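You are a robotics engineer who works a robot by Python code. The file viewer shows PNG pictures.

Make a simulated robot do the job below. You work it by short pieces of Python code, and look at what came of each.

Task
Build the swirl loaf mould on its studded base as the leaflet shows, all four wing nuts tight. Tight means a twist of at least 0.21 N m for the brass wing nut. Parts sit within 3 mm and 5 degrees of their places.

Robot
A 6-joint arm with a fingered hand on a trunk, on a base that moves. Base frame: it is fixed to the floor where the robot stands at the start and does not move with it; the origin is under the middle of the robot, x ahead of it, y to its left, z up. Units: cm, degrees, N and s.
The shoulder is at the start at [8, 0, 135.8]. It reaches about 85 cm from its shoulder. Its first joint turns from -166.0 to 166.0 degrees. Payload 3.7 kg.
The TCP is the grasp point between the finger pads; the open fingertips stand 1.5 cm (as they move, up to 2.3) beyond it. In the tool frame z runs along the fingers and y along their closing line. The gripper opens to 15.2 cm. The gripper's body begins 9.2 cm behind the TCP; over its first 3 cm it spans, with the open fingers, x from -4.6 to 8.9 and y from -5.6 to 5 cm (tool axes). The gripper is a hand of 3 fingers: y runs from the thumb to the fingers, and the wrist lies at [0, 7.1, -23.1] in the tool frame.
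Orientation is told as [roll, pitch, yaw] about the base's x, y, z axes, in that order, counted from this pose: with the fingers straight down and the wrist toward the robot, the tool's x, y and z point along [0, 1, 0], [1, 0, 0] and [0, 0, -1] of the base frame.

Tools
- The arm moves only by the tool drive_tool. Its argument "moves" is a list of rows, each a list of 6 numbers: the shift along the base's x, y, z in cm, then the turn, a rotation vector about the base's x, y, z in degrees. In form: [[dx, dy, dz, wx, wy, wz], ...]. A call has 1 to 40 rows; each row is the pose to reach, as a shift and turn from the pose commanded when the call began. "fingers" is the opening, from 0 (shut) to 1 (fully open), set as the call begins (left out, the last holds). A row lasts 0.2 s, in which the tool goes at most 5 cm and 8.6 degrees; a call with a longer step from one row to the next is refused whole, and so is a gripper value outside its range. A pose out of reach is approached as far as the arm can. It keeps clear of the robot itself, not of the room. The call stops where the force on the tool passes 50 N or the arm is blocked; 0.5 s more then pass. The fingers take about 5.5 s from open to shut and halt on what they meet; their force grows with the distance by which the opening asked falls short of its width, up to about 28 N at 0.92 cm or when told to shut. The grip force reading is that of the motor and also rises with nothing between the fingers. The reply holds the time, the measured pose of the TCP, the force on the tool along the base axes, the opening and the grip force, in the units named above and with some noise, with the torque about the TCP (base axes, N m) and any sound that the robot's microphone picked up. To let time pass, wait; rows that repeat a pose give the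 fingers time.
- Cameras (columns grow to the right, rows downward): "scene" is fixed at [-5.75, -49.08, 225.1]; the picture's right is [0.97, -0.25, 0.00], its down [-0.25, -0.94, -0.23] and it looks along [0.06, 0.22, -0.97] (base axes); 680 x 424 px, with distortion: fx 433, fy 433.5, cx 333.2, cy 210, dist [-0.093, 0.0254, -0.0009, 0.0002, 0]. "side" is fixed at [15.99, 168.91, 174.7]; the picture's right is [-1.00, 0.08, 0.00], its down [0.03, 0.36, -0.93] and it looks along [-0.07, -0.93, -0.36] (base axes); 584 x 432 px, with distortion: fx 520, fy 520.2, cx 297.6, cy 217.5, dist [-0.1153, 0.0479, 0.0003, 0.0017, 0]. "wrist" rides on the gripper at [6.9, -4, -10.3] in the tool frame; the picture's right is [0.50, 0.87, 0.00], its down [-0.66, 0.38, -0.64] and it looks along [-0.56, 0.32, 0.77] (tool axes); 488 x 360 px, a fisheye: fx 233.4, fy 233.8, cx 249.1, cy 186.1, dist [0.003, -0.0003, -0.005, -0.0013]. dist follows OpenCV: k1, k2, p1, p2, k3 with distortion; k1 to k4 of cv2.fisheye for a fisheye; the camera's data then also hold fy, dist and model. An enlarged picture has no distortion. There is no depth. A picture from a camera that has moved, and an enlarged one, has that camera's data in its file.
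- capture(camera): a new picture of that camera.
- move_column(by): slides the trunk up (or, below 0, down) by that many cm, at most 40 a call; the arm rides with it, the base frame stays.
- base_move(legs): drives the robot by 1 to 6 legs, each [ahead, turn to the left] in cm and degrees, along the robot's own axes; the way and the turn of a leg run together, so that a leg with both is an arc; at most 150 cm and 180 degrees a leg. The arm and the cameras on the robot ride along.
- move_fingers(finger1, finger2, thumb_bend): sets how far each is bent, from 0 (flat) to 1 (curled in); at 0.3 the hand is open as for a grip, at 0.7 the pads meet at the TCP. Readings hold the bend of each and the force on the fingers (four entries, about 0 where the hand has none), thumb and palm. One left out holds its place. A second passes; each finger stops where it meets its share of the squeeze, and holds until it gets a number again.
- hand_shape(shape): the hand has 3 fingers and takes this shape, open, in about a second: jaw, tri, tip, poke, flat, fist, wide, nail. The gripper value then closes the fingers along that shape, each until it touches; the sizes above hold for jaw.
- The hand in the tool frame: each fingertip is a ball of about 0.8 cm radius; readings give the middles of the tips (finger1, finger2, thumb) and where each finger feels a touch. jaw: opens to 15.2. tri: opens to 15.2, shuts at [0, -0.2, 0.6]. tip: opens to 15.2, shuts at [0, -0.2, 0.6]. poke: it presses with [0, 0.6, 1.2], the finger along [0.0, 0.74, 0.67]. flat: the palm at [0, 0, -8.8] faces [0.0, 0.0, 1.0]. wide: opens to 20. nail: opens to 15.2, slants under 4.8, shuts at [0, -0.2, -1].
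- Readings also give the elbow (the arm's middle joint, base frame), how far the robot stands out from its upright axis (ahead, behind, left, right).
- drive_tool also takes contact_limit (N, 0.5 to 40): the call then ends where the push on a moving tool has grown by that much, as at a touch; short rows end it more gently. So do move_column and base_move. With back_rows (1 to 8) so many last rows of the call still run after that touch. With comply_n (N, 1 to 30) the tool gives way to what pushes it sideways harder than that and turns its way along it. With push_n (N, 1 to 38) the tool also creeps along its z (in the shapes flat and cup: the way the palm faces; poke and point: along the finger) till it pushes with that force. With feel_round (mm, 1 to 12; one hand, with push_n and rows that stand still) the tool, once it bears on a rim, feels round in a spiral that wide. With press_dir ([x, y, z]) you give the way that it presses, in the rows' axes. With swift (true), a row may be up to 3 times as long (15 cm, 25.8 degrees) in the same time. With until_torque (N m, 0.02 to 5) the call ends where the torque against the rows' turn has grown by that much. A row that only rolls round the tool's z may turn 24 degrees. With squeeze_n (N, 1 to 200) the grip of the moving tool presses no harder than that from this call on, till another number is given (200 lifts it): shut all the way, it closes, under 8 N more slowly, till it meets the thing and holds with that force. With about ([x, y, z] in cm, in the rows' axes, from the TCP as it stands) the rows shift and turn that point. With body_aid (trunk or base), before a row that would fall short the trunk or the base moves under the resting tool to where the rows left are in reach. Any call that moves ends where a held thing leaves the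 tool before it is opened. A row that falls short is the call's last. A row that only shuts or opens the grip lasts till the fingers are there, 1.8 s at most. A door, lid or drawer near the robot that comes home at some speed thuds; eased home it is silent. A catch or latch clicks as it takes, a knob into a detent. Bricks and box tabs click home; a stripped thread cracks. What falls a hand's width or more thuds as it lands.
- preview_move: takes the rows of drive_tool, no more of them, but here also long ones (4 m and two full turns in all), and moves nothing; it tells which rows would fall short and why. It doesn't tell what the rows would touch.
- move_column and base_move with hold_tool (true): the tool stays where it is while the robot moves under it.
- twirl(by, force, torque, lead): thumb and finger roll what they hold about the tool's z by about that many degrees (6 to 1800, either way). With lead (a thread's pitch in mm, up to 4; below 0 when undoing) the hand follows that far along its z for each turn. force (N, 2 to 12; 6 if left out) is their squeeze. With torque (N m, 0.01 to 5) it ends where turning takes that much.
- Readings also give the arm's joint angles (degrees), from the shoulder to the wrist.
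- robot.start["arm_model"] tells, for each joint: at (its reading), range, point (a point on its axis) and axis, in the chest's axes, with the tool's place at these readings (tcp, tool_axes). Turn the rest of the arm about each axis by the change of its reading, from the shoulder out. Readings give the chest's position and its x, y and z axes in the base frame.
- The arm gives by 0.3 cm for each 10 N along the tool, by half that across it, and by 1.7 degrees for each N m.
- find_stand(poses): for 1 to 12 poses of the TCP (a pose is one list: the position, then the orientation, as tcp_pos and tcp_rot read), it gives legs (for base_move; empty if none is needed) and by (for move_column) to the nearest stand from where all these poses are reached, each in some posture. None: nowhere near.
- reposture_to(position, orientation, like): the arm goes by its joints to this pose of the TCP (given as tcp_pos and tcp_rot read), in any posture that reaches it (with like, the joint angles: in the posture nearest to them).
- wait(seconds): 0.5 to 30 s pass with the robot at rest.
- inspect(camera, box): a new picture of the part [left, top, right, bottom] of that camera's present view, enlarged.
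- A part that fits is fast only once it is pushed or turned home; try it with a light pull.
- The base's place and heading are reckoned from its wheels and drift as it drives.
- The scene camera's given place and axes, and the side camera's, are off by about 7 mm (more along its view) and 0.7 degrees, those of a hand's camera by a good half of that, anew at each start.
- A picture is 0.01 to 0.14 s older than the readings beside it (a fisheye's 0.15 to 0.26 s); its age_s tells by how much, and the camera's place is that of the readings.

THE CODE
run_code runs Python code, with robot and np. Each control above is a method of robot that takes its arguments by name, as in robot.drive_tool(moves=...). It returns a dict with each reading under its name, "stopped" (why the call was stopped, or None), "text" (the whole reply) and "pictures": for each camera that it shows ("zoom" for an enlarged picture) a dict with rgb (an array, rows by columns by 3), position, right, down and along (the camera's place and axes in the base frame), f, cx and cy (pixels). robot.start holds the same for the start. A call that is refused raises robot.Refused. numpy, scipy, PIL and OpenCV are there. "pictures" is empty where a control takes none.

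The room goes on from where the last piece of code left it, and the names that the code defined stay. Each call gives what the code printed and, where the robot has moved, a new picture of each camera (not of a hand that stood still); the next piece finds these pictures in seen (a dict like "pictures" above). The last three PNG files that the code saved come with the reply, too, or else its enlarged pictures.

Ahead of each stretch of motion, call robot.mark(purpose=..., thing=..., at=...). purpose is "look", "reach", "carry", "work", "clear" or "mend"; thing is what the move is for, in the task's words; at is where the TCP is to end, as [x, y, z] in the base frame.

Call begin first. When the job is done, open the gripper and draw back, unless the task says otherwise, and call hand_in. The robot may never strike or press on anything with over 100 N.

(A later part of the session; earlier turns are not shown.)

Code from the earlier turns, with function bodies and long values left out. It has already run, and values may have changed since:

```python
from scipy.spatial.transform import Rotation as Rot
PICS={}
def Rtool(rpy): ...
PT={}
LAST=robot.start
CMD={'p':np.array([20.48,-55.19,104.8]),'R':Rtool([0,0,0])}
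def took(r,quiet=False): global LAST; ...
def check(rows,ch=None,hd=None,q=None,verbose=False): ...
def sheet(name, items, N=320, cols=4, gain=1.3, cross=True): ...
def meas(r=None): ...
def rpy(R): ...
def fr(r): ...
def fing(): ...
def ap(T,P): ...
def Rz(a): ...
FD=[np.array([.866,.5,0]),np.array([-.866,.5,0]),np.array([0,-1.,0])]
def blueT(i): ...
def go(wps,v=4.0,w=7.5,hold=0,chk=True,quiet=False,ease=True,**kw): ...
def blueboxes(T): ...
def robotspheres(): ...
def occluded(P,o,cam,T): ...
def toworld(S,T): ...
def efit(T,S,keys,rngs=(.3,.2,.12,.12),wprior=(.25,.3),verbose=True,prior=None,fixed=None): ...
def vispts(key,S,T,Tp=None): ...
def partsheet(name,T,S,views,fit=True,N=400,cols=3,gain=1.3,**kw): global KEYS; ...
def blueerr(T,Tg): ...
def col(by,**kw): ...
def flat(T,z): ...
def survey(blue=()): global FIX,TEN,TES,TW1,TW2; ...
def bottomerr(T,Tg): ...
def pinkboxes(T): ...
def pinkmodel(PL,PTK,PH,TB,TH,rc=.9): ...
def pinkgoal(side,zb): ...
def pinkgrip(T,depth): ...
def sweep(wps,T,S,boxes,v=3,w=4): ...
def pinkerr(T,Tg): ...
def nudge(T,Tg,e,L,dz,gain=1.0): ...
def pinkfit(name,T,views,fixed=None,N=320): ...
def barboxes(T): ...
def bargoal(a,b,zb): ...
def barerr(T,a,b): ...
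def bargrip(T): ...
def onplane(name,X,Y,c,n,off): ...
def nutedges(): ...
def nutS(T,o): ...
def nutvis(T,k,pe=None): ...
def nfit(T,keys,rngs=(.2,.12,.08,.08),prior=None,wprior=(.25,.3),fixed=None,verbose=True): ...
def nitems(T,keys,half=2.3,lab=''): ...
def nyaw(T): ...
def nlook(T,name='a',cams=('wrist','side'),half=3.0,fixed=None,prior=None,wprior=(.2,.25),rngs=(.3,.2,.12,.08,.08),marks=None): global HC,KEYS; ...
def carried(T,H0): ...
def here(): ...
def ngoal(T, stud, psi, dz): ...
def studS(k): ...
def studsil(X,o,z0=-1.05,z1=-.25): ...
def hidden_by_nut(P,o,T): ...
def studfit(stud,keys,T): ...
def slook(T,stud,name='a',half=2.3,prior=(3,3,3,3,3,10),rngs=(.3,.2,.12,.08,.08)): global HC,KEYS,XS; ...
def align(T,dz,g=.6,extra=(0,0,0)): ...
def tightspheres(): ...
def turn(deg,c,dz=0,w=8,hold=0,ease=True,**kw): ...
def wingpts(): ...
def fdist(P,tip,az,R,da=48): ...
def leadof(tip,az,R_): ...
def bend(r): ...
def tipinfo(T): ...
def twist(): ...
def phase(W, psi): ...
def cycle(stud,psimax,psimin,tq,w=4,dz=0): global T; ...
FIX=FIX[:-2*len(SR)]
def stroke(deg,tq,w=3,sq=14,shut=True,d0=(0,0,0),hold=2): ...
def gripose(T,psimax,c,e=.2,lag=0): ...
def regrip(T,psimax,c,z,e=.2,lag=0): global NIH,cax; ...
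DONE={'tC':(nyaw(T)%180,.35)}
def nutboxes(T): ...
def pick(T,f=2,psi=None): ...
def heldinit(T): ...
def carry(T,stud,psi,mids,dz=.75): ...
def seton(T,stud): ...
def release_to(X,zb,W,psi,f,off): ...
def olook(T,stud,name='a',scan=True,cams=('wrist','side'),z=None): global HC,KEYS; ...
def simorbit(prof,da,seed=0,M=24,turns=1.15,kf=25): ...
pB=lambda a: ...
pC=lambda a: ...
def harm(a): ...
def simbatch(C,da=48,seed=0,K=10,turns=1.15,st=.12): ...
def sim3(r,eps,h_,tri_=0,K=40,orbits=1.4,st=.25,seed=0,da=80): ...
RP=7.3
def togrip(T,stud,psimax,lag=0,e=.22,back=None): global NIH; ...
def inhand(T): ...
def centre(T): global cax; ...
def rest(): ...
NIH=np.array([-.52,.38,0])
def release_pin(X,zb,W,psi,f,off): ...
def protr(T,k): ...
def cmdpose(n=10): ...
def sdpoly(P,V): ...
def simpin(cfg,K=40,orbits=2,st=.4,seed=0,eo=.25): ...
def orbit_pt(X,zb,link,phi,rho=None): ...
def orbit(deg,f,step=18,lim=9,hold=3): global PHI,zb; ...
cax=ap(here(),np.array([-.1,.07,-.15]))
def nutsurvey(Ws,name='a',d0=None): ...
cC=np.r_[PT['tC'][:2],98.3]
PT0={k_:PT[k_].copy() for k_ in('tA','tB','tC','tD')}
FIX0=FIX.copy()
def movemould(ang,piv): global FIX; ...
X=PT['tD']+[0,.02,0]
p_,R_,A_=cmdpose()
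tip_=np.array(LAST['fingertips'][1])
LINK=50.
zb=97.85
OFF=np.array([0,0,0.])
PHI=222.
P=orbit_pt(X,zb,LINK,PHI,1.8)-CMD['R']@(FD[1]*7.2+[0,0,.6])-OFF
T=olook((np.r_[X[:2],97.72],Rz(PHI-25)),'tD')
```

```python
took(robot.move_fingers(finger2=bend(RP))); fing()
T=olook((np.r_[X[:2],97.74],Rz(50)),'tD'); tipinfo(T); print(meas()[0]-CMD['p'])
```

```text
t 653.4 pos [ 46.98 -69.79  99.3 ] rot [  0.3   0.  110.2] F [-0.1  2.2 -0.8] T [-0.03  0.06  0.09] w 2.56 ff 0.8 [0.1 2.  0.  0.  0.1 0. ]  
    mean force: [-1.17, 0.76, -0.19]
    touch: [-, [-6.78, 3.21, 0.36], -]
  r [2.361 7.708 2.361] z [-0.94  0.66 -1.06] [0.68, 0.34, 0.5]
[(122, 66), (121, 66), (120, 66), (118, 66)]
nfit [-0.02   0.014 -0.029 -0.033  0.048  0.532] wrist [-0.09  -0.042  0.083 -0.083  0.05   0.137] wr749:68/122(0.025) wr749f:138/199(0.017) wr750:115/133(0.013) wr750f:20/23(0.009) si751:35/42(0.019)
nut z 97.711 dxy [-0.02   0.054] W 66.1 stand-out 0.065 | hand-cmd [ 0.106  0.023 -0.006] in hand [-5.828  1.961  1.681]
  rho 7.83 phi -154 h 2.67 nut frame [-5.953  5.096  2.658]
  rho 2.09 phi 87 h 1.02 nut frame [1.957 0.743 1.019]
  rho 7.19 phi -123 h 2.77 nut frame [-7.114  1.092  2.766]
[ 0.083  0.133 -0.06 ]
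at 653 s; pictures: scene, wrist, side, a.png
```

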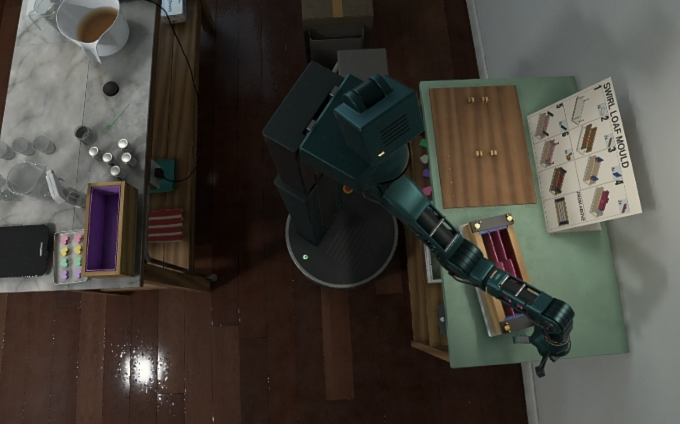

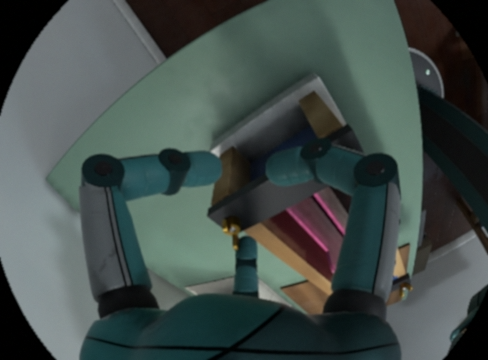

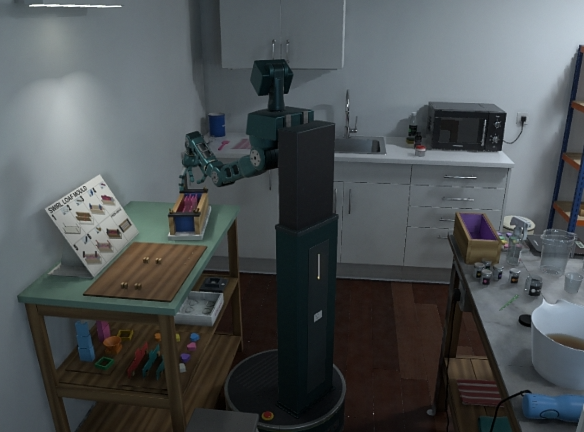

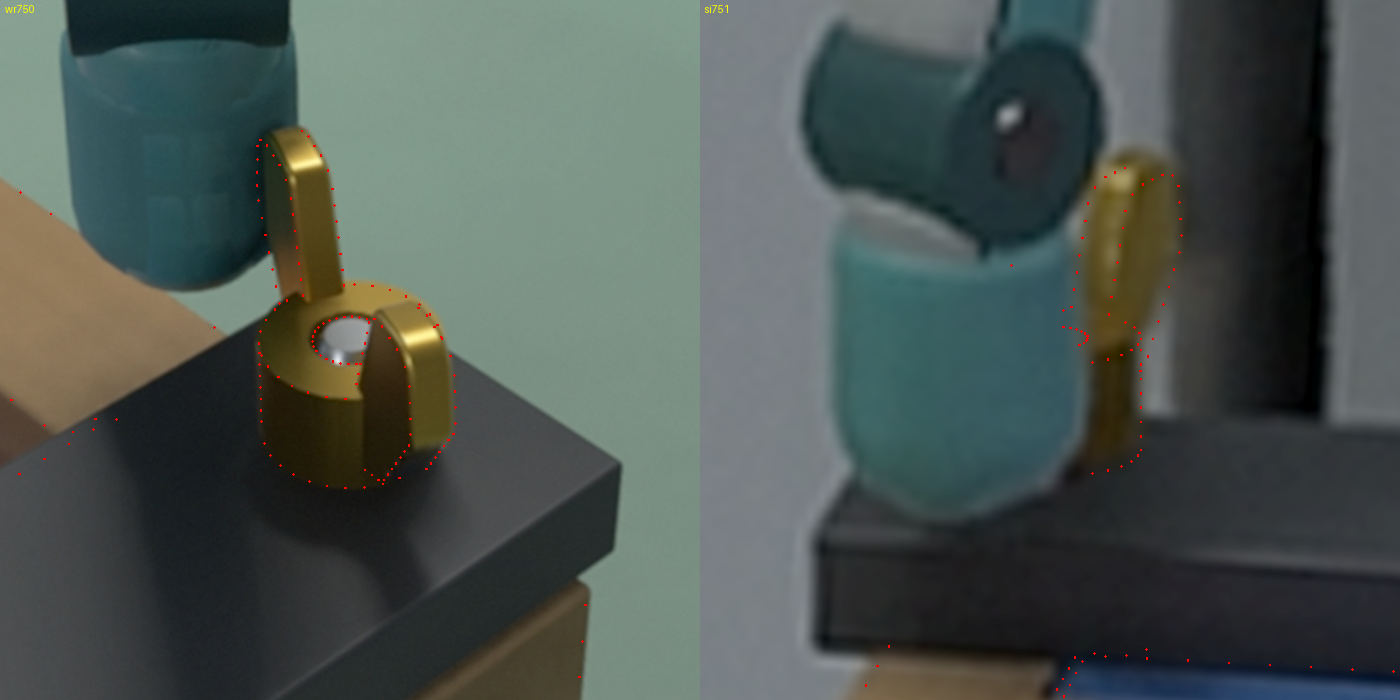

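```python
RT=7.8; RHO=1.8; EA=-.13; HP=1.15; zb=97.73; OFF=np.array([0.02,0.02,-.05]); PHI=110.
print(orbit(420,1,step=15,lim=7.5,hold=2)); fing(); print(LAST.get('mean force'))
T=olook((np.r_[X[:2],97.62],Rz(PHI-25)),'tD'); tipinfo(T)
```

```text
j3 min 41 j5 min -84 j6 -169..-166 elbow z min 112
t 659.6 pos [ 47.74 -70.64  99.41] rot [  0.3   0.1 110.5] F [-1.7  2.1 -0.1] T [-0.02  0.01  0.17] w 2.59 ff 0.9 [0.  2.1 0.  0.  0.  0. ]  
    mean force: [-1.53, 1.51, 0.0]
    touch: [-, [-6.81, 3.15, 0.18], -]
    joints allow a turn about the tool's z of: [50.0, 0.0]
  went 420, phi 50 az 0 zb 97.61 dev [-0.081  0.198  0.067]
None
  r [2.361 7.74  2.361] z [-0.94  0.38 -1.06] [0.68, 0.34, 0.5]
[-1.53, 1.51, 0.0]
[(123, 24), (121, 24), (121, 24), (119, 24)]
nfit [ 0.001  0.045 -0.01  -0.109 -0.166  0.386] wrist [-0.021 -0.074 -0.019 -0.069  0.082  0.22 ] wr752:92/126(0.019) wr752f:140/191(0.014) wr753:121/134(0.013) wr753f:27/28(0.005) si754:47/63(0.019)
nut z 97.610 dxy [0.001 0.085] W 24.6 stand-out 0.12 | hand-cmd [-0.046  0.185  0.074] in hand [-5.372  2.907  1.813]
  rho 7.53 phi -147 h 2.79 nut frame [-7.438 -1.14   2.799]
  rho 1.65 phi 58 h 1.43 nut frame [1.383 0.906 1.428]
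  rho 7.47 phi -114 h 2.90 nut frame [-5.64  -4.902  2.893]
at 660 s; pictures: scene, wrist, side, a.png
```

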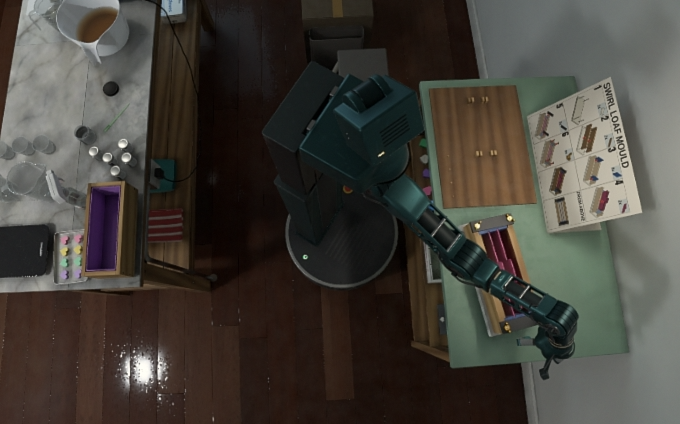

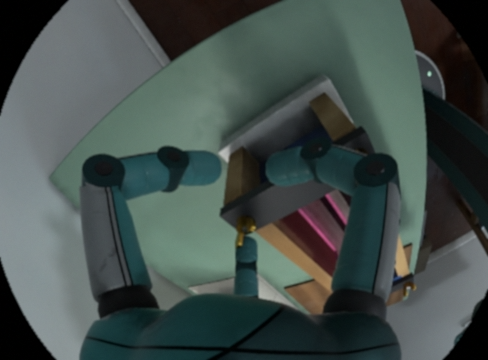

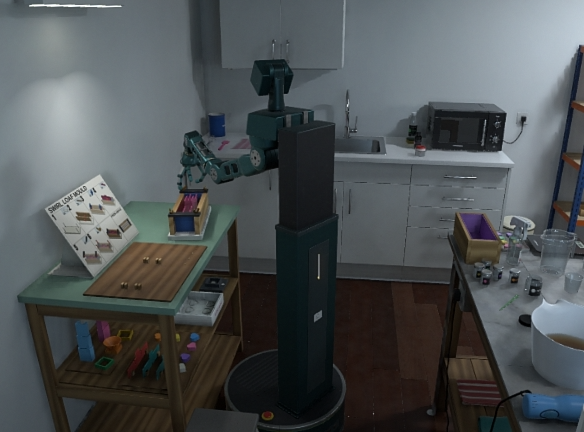

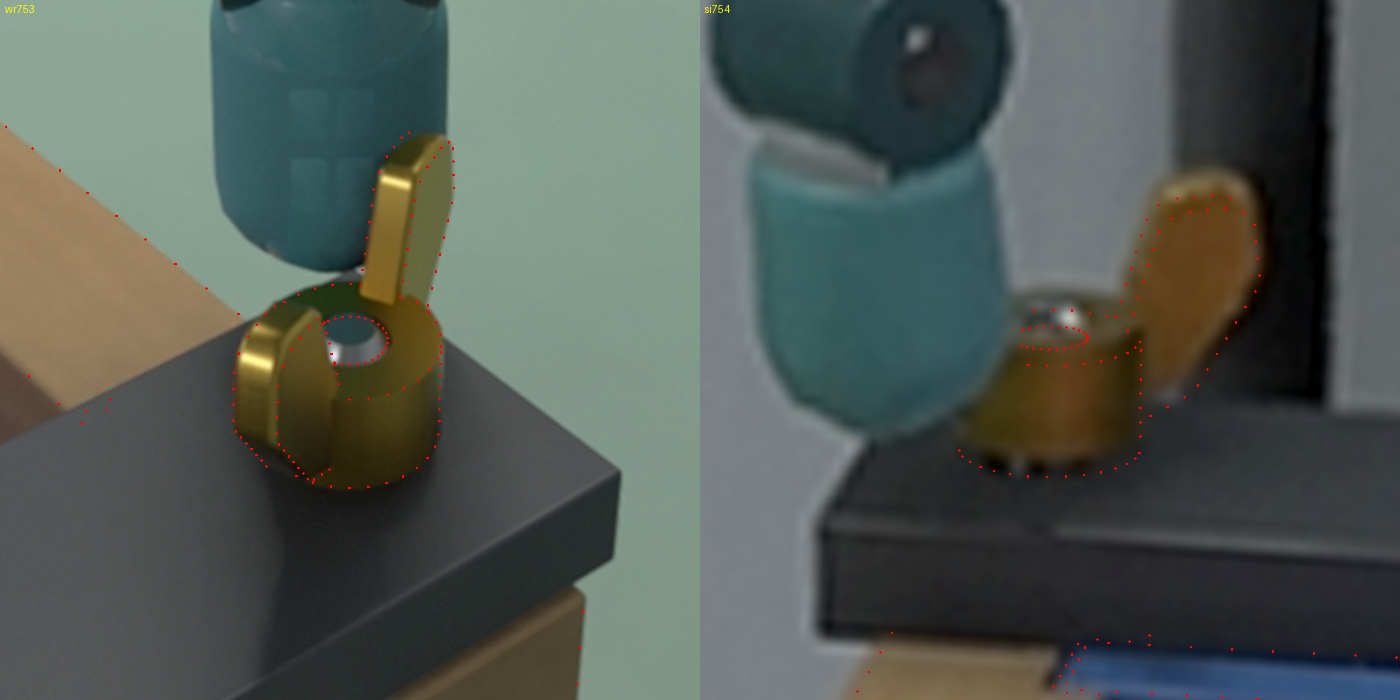

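```python
RT=7.83; HP=1.05
print(orbit(600,1,step=15,lim=7.5,hold=0)); fing(); print(LAST['force'])
T=olook((np.r_[X[:2],97.58],Rz(PHI-40)),'tD'); tipinfo(T)
```

```text
j3 min 41 j5 min -84 j6 -169..-165 elbow z min 112
t 668.1 pos [ 45.03 -71.74  99.27] rot [  0.2   0.  109.9] F [-0.3 -1.7  1.1] T [ 0.03 -0.05 -0.08] w 2.55 ff 1.0 [0.1 2.1 0.  0.  0.  0.1]  
    touch: [-, [-7.38, 4.27, -0.22], -]
    joints allow a turn about the tool's z of: [60.0, 0.0]
  went 600, phi 170 az 240 zb 97.52 dev [-0.024  0.025  0.151]
None
  r [2.361 7.495 2.361] z [-0.94  0.49 -1.06] [0.68, 0.35, 0.5]
[-0.3, -1.7, 1.1]
[(88, 151), (88, 151), (88, 151), (88, 151)]
nfit [-0.082 -0.029  0.012  0.004 -0.205 -0.288] wrist [-0.047 -0.165  0.068 -0.205  0.036  0.098] wr755:75/92(0.018) wr755f:127/175(0.012) wr756:88/104(0.008) wr756f:12/15(0.004) si757:50/92(0.026)
nut z 97.592 dxy [-0.082  0.011] W 150.3 stand-out 0.27 | hand-cmd [-0.122 -0.09   0.184] in hand [-8.375  3.084  1.72 ]
  rho 10.51 phi -150 h 2.72 nut frame [5.307 9.059 2.751]
  rho 1.85 phi -175 h 1.24 nut frame [1.52  1.038 1.243]
  rho 9.92 phi -127 h 2.84 nut frame [1.212 9.84  2.865]
at 668 s; pictures: scene, wrist, side, a.png
```

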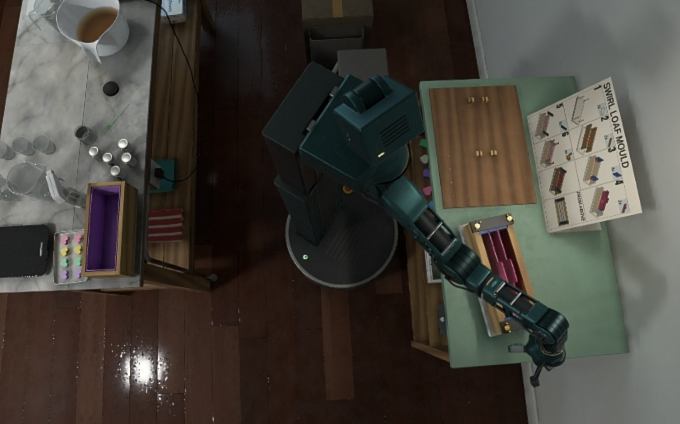

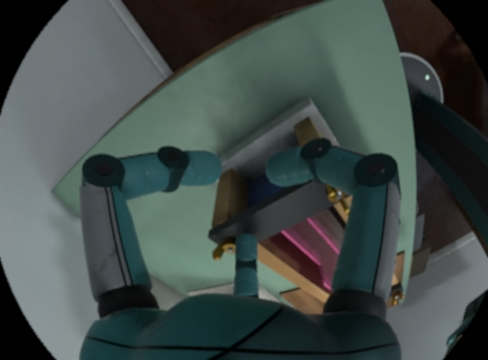

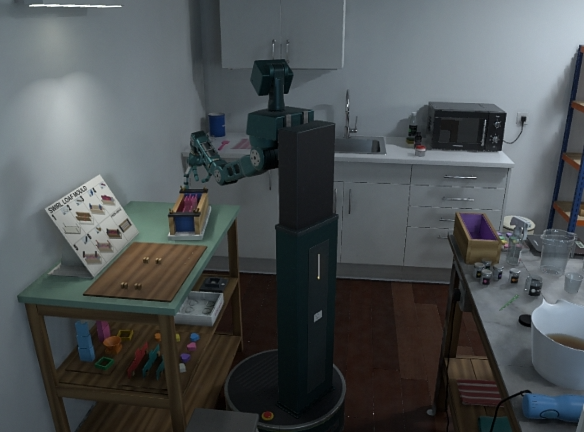

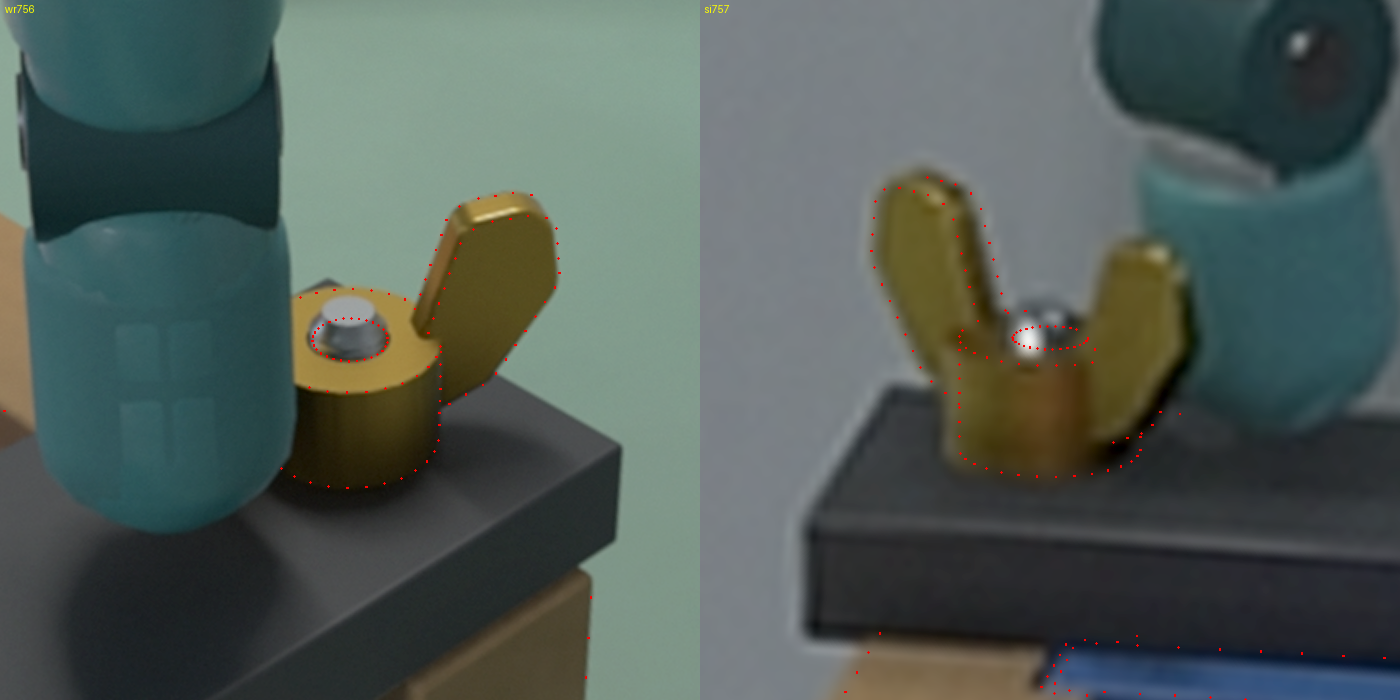

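```python
RT=7.78
print(orbit(240,1,step=11,lim=5.5,hold=2)); fing(); print(LAST['force'])
T=olook((np.r_[X[:2],97.53],Rz(PHI-25)),'tD'); tipinfo(T)
```

```text
j3 min 41 j5 min -84 j6 -169..-165 elbow z min 112
t 673.2 pos [ 47.69 -73.68  99.18] rot [  0.2   0.1 109.9] F [2.3 1.3 0.3] T [ 0.01 -0.04 -0.13] w 2.52 ff 1.4 [0.  2.9 0.  0.1 0.  0. ]  
    mean force: [2.52, 1.39, 0.38]
    touch: [-, [-6.63, 4.24, 0.36], -]
    joints allow a turn about the tool's z of: [30.0, 0.0]
  went 240, phi 290 az 120 zb 97.52 dev [0.319 0.06  0.027]
None
  r [2.361 8.268 2.361] z [-0.94  0.17 -1.06] [0.68, 0.31, 0.5]
[2.3, 1.3, 0.3]
[(137, 108), (137, 109), (136, 108), (136, 108)]
nfit [-0.036  0.019 -0.042  0.134 -0.055  0.79 ] wrist [-0.113 -0.021  0.116 -0.142  0.116  0.256] wr758:107/137(0.019) wr758f:80/104(0.013) wr759:135/148(0.014) wr759f:29/30(0.009) si760:61/97(0.021)
nut z 97.488 dxy [-0.036  0.059] W 109.0 stand-out 0.33 | hand-cmd [ 0.21  -0.018  0.167] in hand [-6.519  5.813  1.793]
  rho 9.62 phi -132 h 2.81 nut frame [-4.699  8.391  2.833]
  rho 1.83 phi -48 h 1.63 nut frame [-1.689 -0.709  1.627]
  rho 10.40 phi -108 h 2.93 nut frame [-8.285  6.266  2.957]
at 673 s; pictures: scene, wrist, side, a.png
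```

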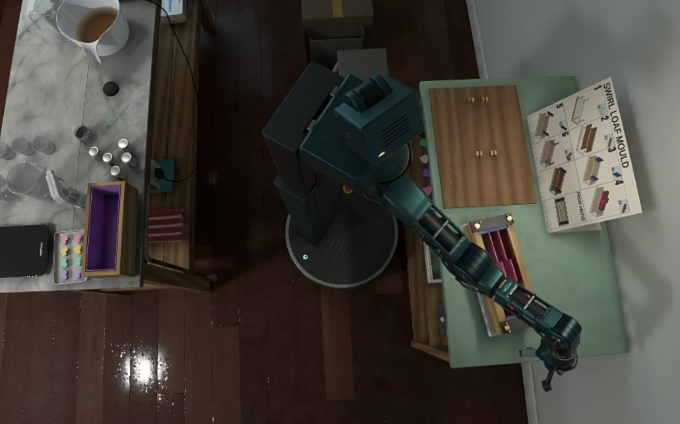

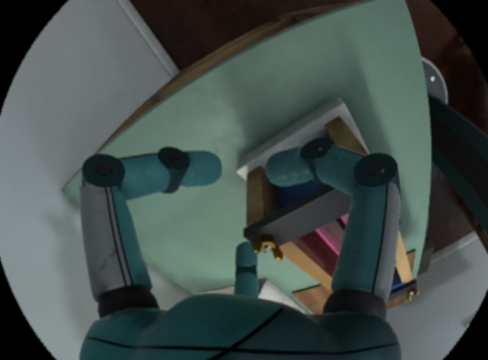

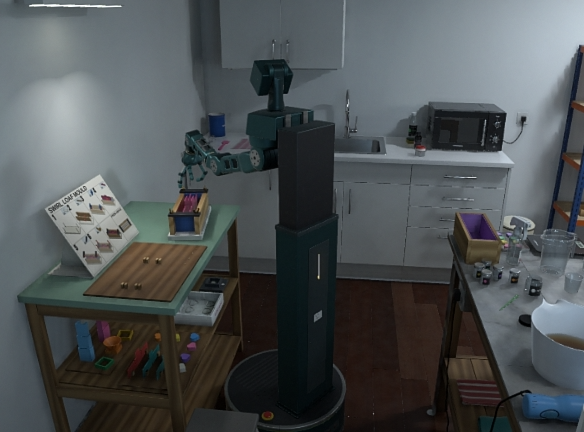

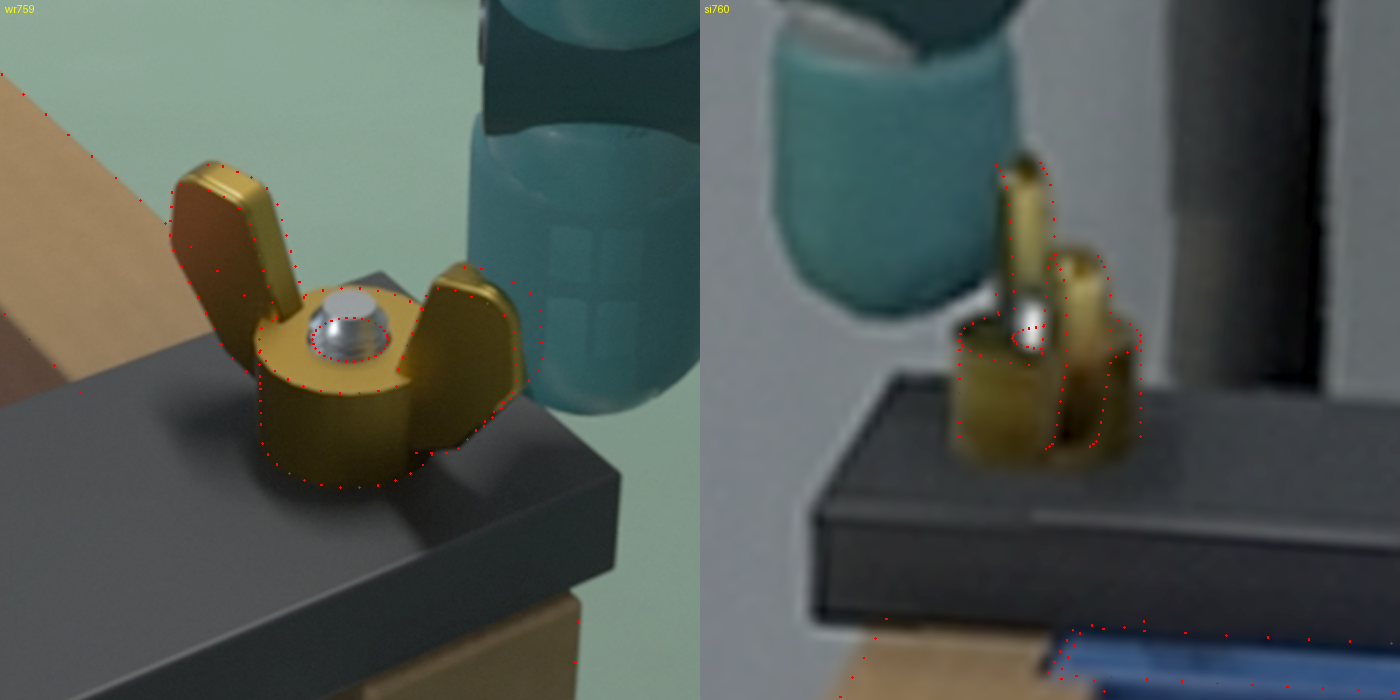

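```python
robot.mark(purpose='reach',thing='brass wing nut',at=np.r_[X[:2],97.5].round(2).tolist())
CMD['R']=Rtool([0.2,0.0,110.1]); T=(np.r_[X[:2],97.52],Rz(108.))
T,psi=togrip(T,'tD',118.5,lag=20,e=.42,back=(.7,.4,0)); print(psi,NIH,inhand(T))
for lo in(60,54,48,42):
    print(lo,robot.preview_move(moves=[[0,0,-.2,0,0,lo-psi]])['text'].split('\n')[0][:120])
```

```text
j3 min 46 j5 min -87 j6 -169..-166 elbow z min 112
t 676.5 pos [ 52.15 -65.83 101.36] rot [  0.    0.4 118. ] F [ 0.2  0.5 -0.3] T [ 0.01  0.   -0.02] w 3.22 ff 0.0 [0. 0. 0. 0. 0. 0.]  
    mean force: [-0.01, 0.13, 0.23]
    joints allow a turn about the tool's z of: [60.0, 0.0]
  dev [-0.005  0.052  0.02 ] [-0.309 -0.12  -0.021]
  r [2.361 2.358 2.361] z [-0.94 -0.99 -1.06] [0.68, 0.68, 0.54]
[(116, 98), (115, 98), (115, 98), (115, 98)]
nfit [-0.02  -0.007 -0.    -0.114 -0.135  0.186] wrist [ 0.091 -0.062 -0.114 -0.015  0.159  0.279] wr761:82/135(0.023) wr761f:144/230(0.024) wr762:110/138(0.017) wr762f:36/50(0.012) si763:58/96(0.025)
nut z 97.520 dxy [-0.02   0.033] W 98.2 stand-out 0.29 | hand-cmd [-0.003  0.036 -0.016] in hand [0.445 0.031 3.886]
psi 108.18053609481883 single 0
  j3 min 63 j5 min -87 j6 -165..-159 elbow z min 111
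t 678.6 pos [ 52.08 -66.06  97.72] rot [ -0.1   0.1 108.3] F [1.  0.4 0.4] T [ 0.02  0.   -0.01] w 3.22 ff 0.1 [0.  0.  0.  0.1 0.  0. ]  
    mean force: [0.02, -0.05, 0.23]
    joints allow a turn about the tool's z of: [50.0, -10.0]
  dev [-0.034 -0.09   0.087] [-0.131 -0.126  0.166]
[(115, 97), (114, 98), (114, 98), (113, 97)]
nfit [-0.009 -0.012 -0.103  0.026 -0.114  0.042] wrist [ 0.087 -0.054  0.006  0.305  0.247  0.137] wr764:63/112(0.023) wr764f:186/282(0.020) wr765:97/130(0.016) wr765f:32/36(0.015) si766:49/77(0.019)
nut z 97.417 dxy [-0.009  0.028] W 97.4 stand-out 0.27 | hand-cmd [-0.001 -0.1   -0.025] in hand [0.382 0.198 0.179]
108.18053609481883 [0.414 0.073 0.   ] [0.317 0.24  0.277]
60 every row is in reach
54 every row is in reach
48 would fall short: row 1 (row 1: the arm is stretched; short by 0.2 cm and 4.0 degrees; no clear posture reaches the last
42 would fall short: row 1 (row 1: the arm is stretched; short by 0.3 cm and 9.0 degrees; no clear posture reaches the last
at 679 s; pictures: scene, wrist, side, b.png, a.png
```

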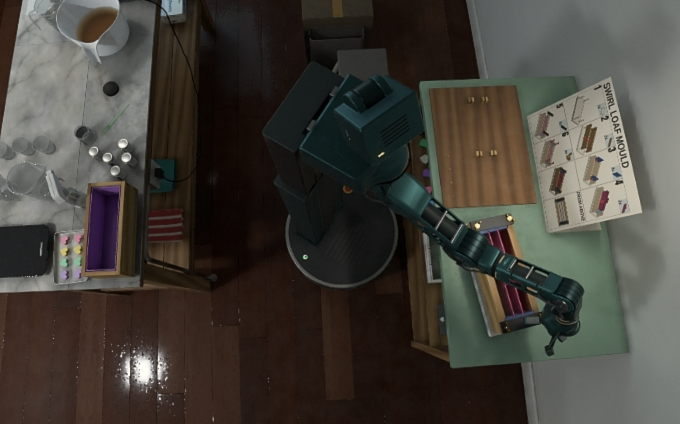

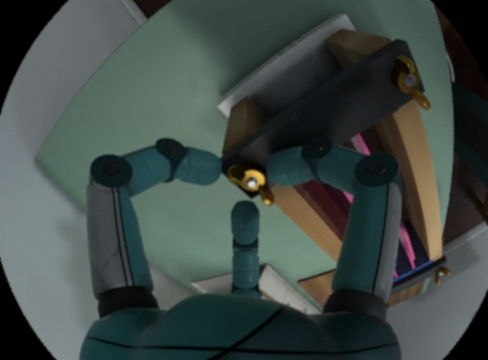

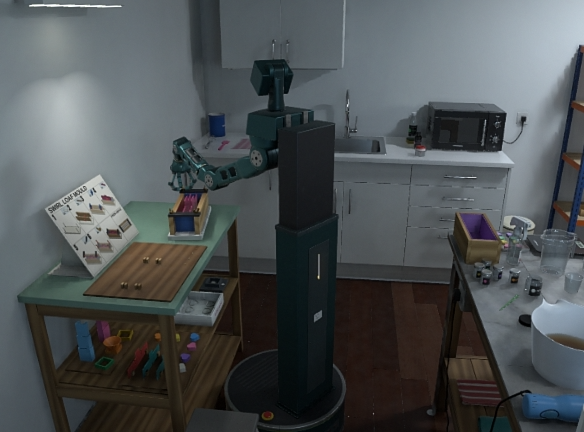

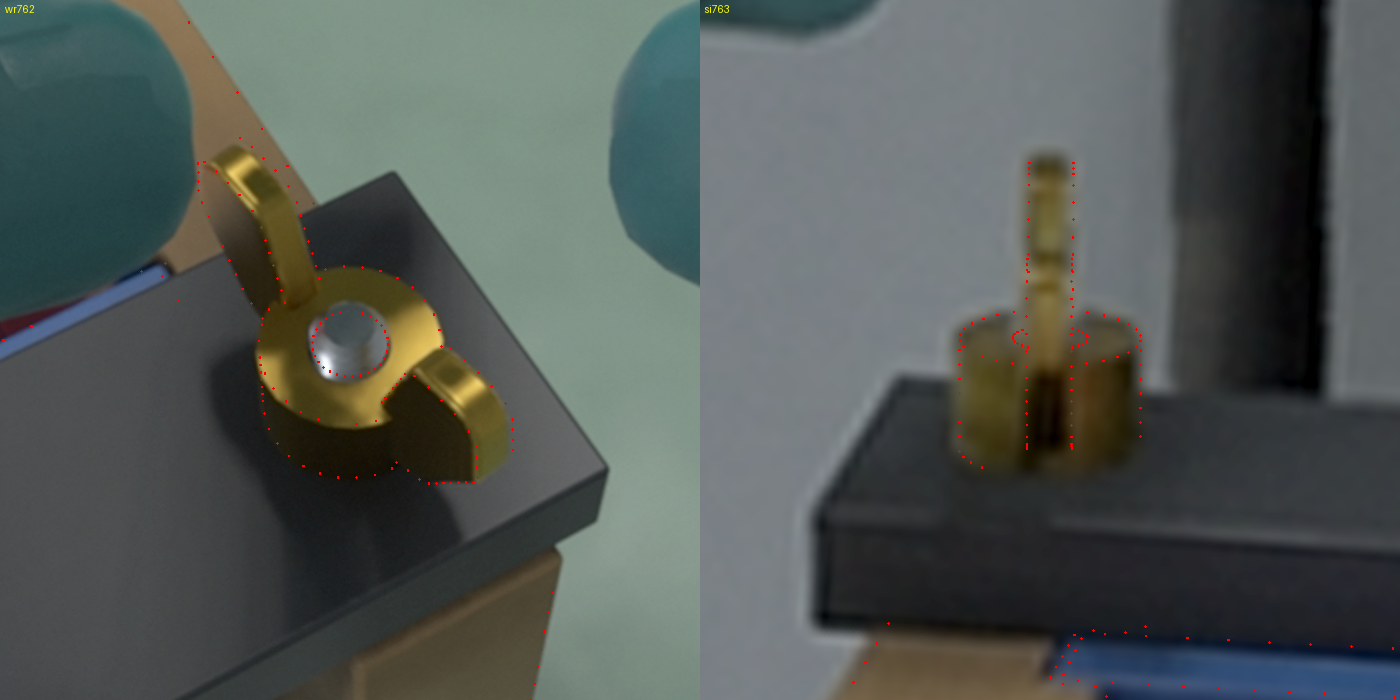

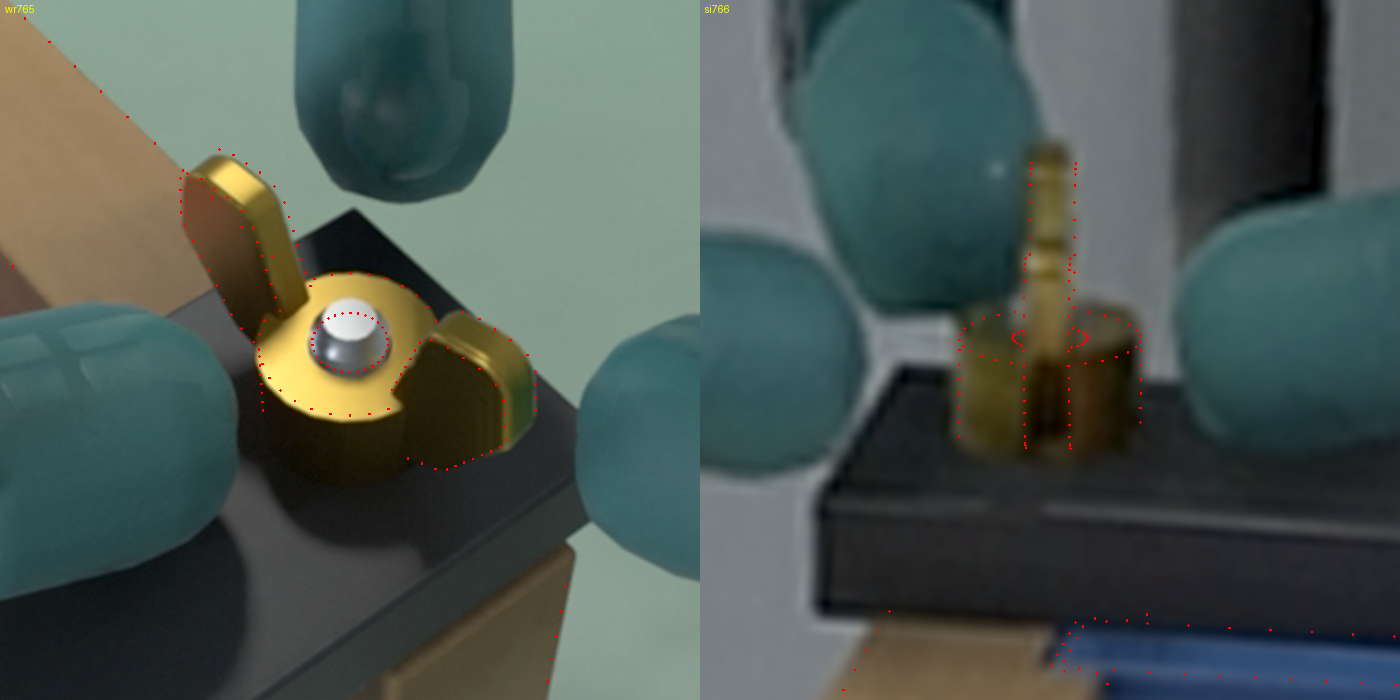

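```python
d=centre(T); CS=cax.copy(); d[2]=97.40-meas()[0][2]; print(d,CS)
robot.mark(purpose='work',thing='brass wing nut',at=(CMD['p']+d).round(2).tolist())
a=stroke(-51,.36,w=2,sq=18,d0=d,hold=3); print(LAST.get('mean force'))
T=olook((T[0],Rz(nyaw(T)+a-6)),'tD',scan=False,z=97.52)
```

```text
centre [0.038 0.189 0.   ]
[ 0.038  0.189 -0.307] [ 51.782 -65.89   97.62 ]
  j3 min 29 j5 min -92 j6 -157..-106 elbow z min 110
t 688.3 pos [ 52.34 -66.5   97.37] rot [ 0.1  0.5 57.5] F [ 4.4 -4.7  0.5] T [0.03 0.09 0.27] w 0.7 ff 17.8 [18.9 11.2  0.   0.1 25.5  0. ]  
    mean force: [4.44, -5.54, 1.29]
    touch: [[1.3, 0.58, -0.66], [0.06, 0.36, -0.54], [0.48, -0.81, -0.58]]
    joints allow a turn about the tool's z of: [0.0, -60.0]
  r [1.948 0.682 1.1  ] z [-1.05 -1.08 -0.93] [0.71, 0.76, 0.61]
  turned -51.0 twist 0.265 dev [ 0.269 -0.297  0.008]
[4.44, -5.54, 1.29]
[(98, 58), (98, 57), (98, 58), (97, 57)]
nfit [-0.021 -0.023 -0.046 -0.041  0.116 -0.22 ] wrist [-0.042 -0.098  0.149 -0.003  0.026  0.247] wr767:44/86(0.029) wr767f:122/188(0.021) wr768:105/118(0.014) wr768f:9/10(0.012) si769:21/26(0.011)
nut z 97.474 dxy [-0.021  0.017] W 57.5 stand-out 0.35 | hand-cmd [ 0.196 -0.305  0.129] in hand [ 0.699  0.053 -0.031]
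at 688 s; pictures: scene, wrist, side, a.png
```

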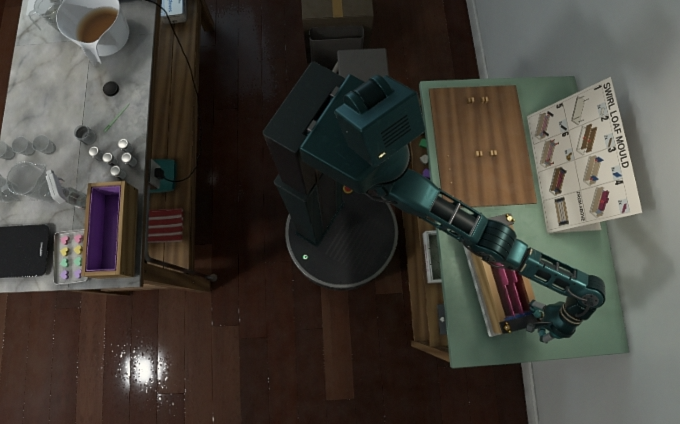

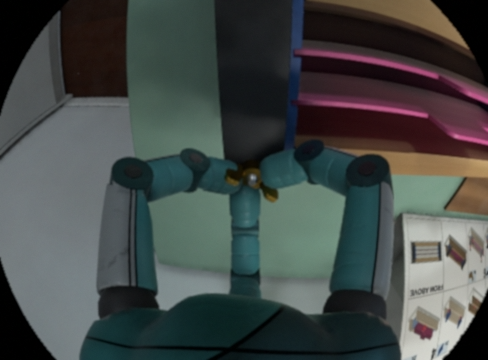

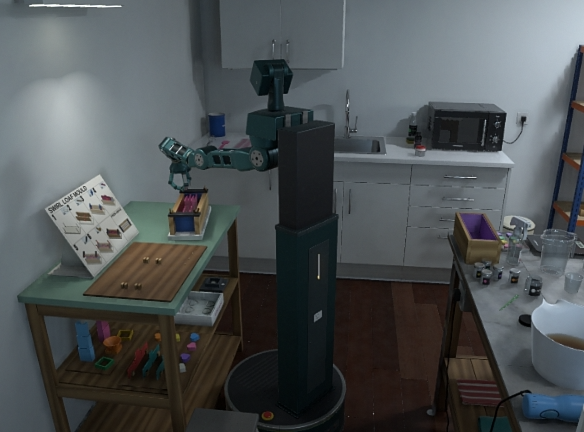

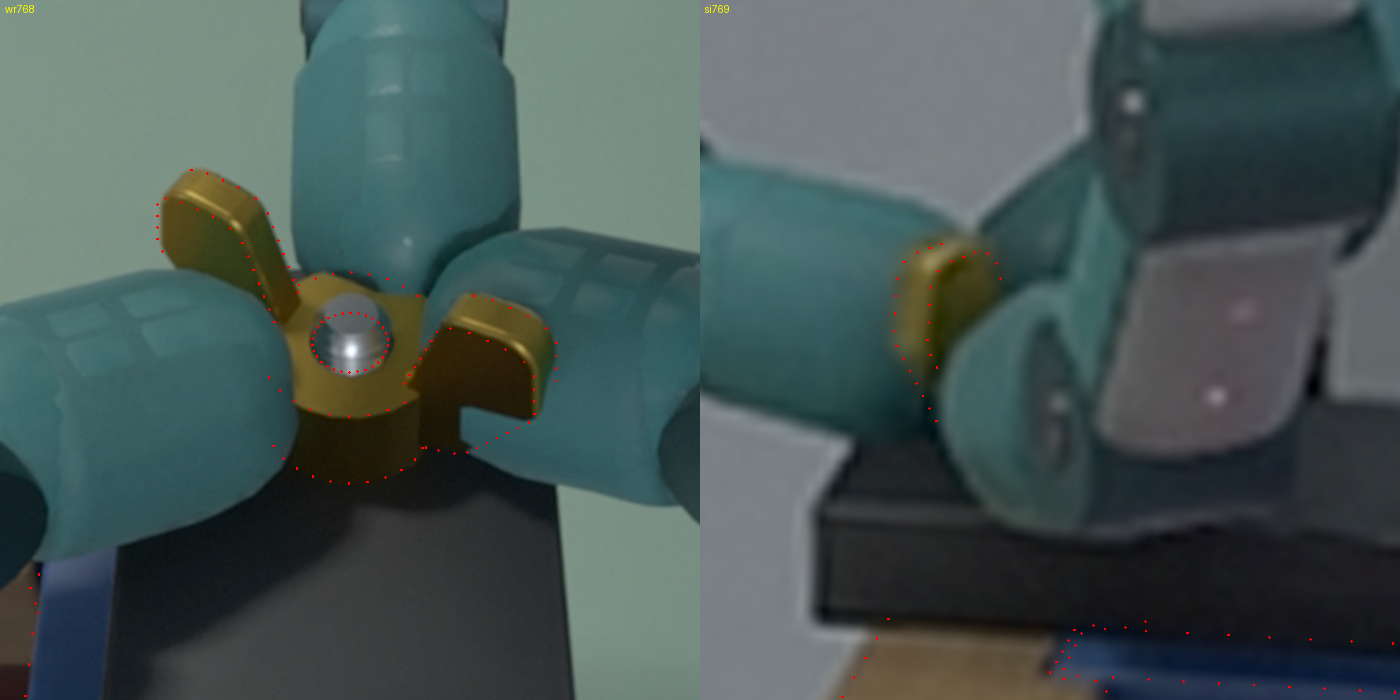

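```python
p0,R0_=here(); n=7; rows=[]
for u_ in np.arange(1,n+1)/n:
    Rr=Rot.from_rotvec(np.radians(np.array([-.78,-.63,0])*2.6*min(1,u_*1.2))).as_matrix()@Rz(-12.5*u_); c0=np.r_[cax[:2],98.3]
    rows.append(np.r_[c0+Rr@(p0-c0)-p0+np.array([.08,-.1,0])*u_,np.degrees(Rot.from_matrix(Rr).as_rotvec())])
rows=np.array(rows); txt=robot.preview_move(moves=rows.round(4).tolist())['text']; print(check(rows),txt)
if txt.startswith('every'):
    took(robot.drive_tool(moves=np.vstack([rows]+[rows[-1]]*3).round(4).tolist())); CMD['p']=p0+rows[-1][:3]; CMD['R']=Rr@R0_; fing()
    NIH=np.array([.7,.05,0]); tw=rest()
    T=olook((T[0],Rz(47)),'tD',scan=False,z=97.52)
```

```text
j3 min 19 j5 min -95 j6 -104..-91 elbow z min 118
True every row is in reach
fingertips at the last pose, as now bent (base frame): [[51.7, -64.5, 98.2], [52.8, -66.6, 98.4], [51.4, -67.1, 98.3]]
t 690.8 pos [ 52.2  -66.54  97.38] rot [-2.7  0.6 45.1] F [ 6.1 -8.7  0.3] T [0.1  0.14 0.3 ] w 0.68 ff 18.0 [21.6 10.6  0.1  0.  26.8  0.1]  
    mean force: [5.36, -8.9, 0.14]
    touch: [[1.28, 0.63, -0.45], [0.12, 0.23, -0.6], [0.45, -1.0, -0.66]]
    joints allow a turn about the tool's z of: [0.0, 0.0]
  r [1.948 0.649 0.96 ] z [-1.05 -1.01 -1.02] [0.7, 0.76, 0.61]
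  at rest [0.287 0.276] [5.12, -9.03, 0.59] []
[(96, 46), (96, 46), (95, 46), (94, 46)]
nfit [-0.054 -0.015 -0.049 -0.01   0.05   0.367] wrist [-0.109  0.004  0.021 -0.033 -0.108  0.166] wr770:50/71(0.019) wr770f:127/173(0.018) wr771:92/111(0.011) wr771f:19/20(0.007) si772:16/18(0.011)
nut z 97.471 dxy [-0.054  0.025] W 46.0 stand-out 0.355 | hand-cmd [ 0.078 -0.244  0.118] in hand [ 0.759  0.032 -0.058]
at 691 s; pictures: scene, wrist, side, a.png
```

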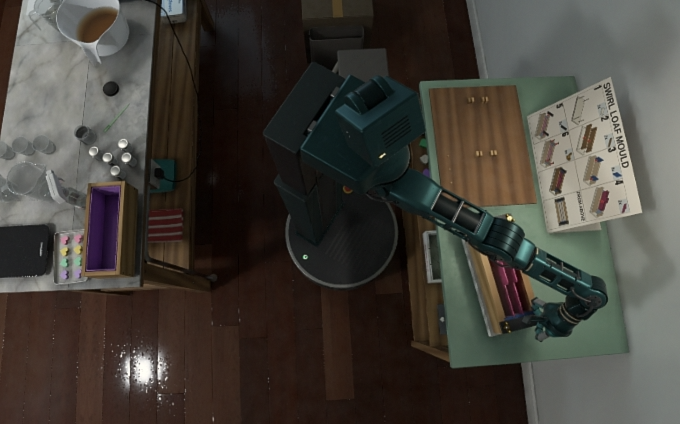

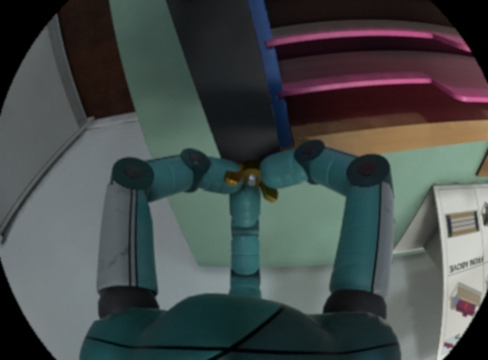

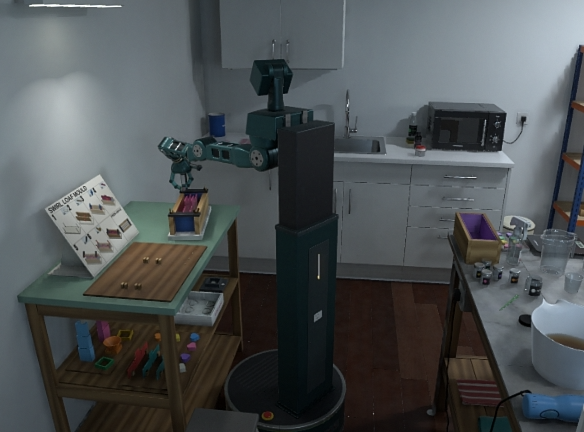

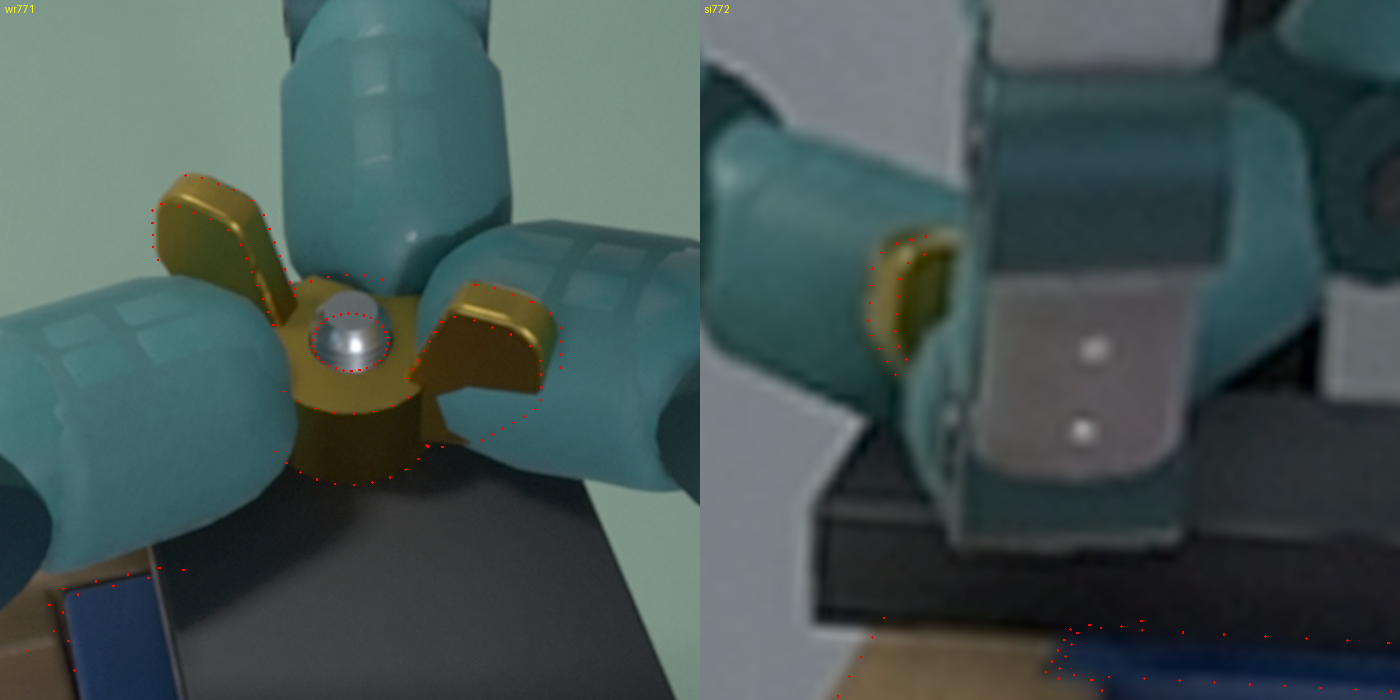

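```python
DONE['tD']=(46,tw)
robot.mark(purpose='clear',thing='brass wing nut',at=(CMD['p']+[0,0,12]).round(2).tolist())
go([(CMD['p']+[-.1,.15,.08],None)],fingers=fr(2.7),chk=False,hold=4); fing()
T=olook((T[0],Rz(47)),'tD',scan=False,z=97.52)
```

```text
t 692.8 pos [ 52.02 -66.19  97.33] rot [-2.5  0.5 44.5] F [0.5 0.3 0.2] T [-0.04  0.    0.01] w 4.64 ff 0.1 [0. 0. 0. 0. 0. 0.]  
    mean force: [4.04, -3.09, -0.14]
    joints allow a turn about the tool's z of: [0.0, 0.0]
  dev [ 0.007  0.016 -0.078] [-0.143  0.231 -0.187]
  r [3.285 2.626 3.061] z [-0.89 -0.98 -1.04] [0.61, 0.65, 0.48]
[(136, 46), (136, 46), (135, 46), (135, 46)]
nfit [-0.064 -0.04  -0.046 -0.21  -0.105  0.139] wrist [ 0.021 -0.05  -0.042 -0.123 -0.1    0.305] wr773:86/119(0.021) wr773f:114/146(0.016) wr774:135/142(0.014) wr774f:16/17(0.010) si775:4/13(0.049)
nut z 97.474 dxy [-0.064  0.   ] W 45.8 stand-out 0.31 | hand-cmd [ 0.188 -0.002  0.016] in hand [ 0.477 -0.283 -0.065]
at 693 s; pictures: scene, wrist, side, a.png
```

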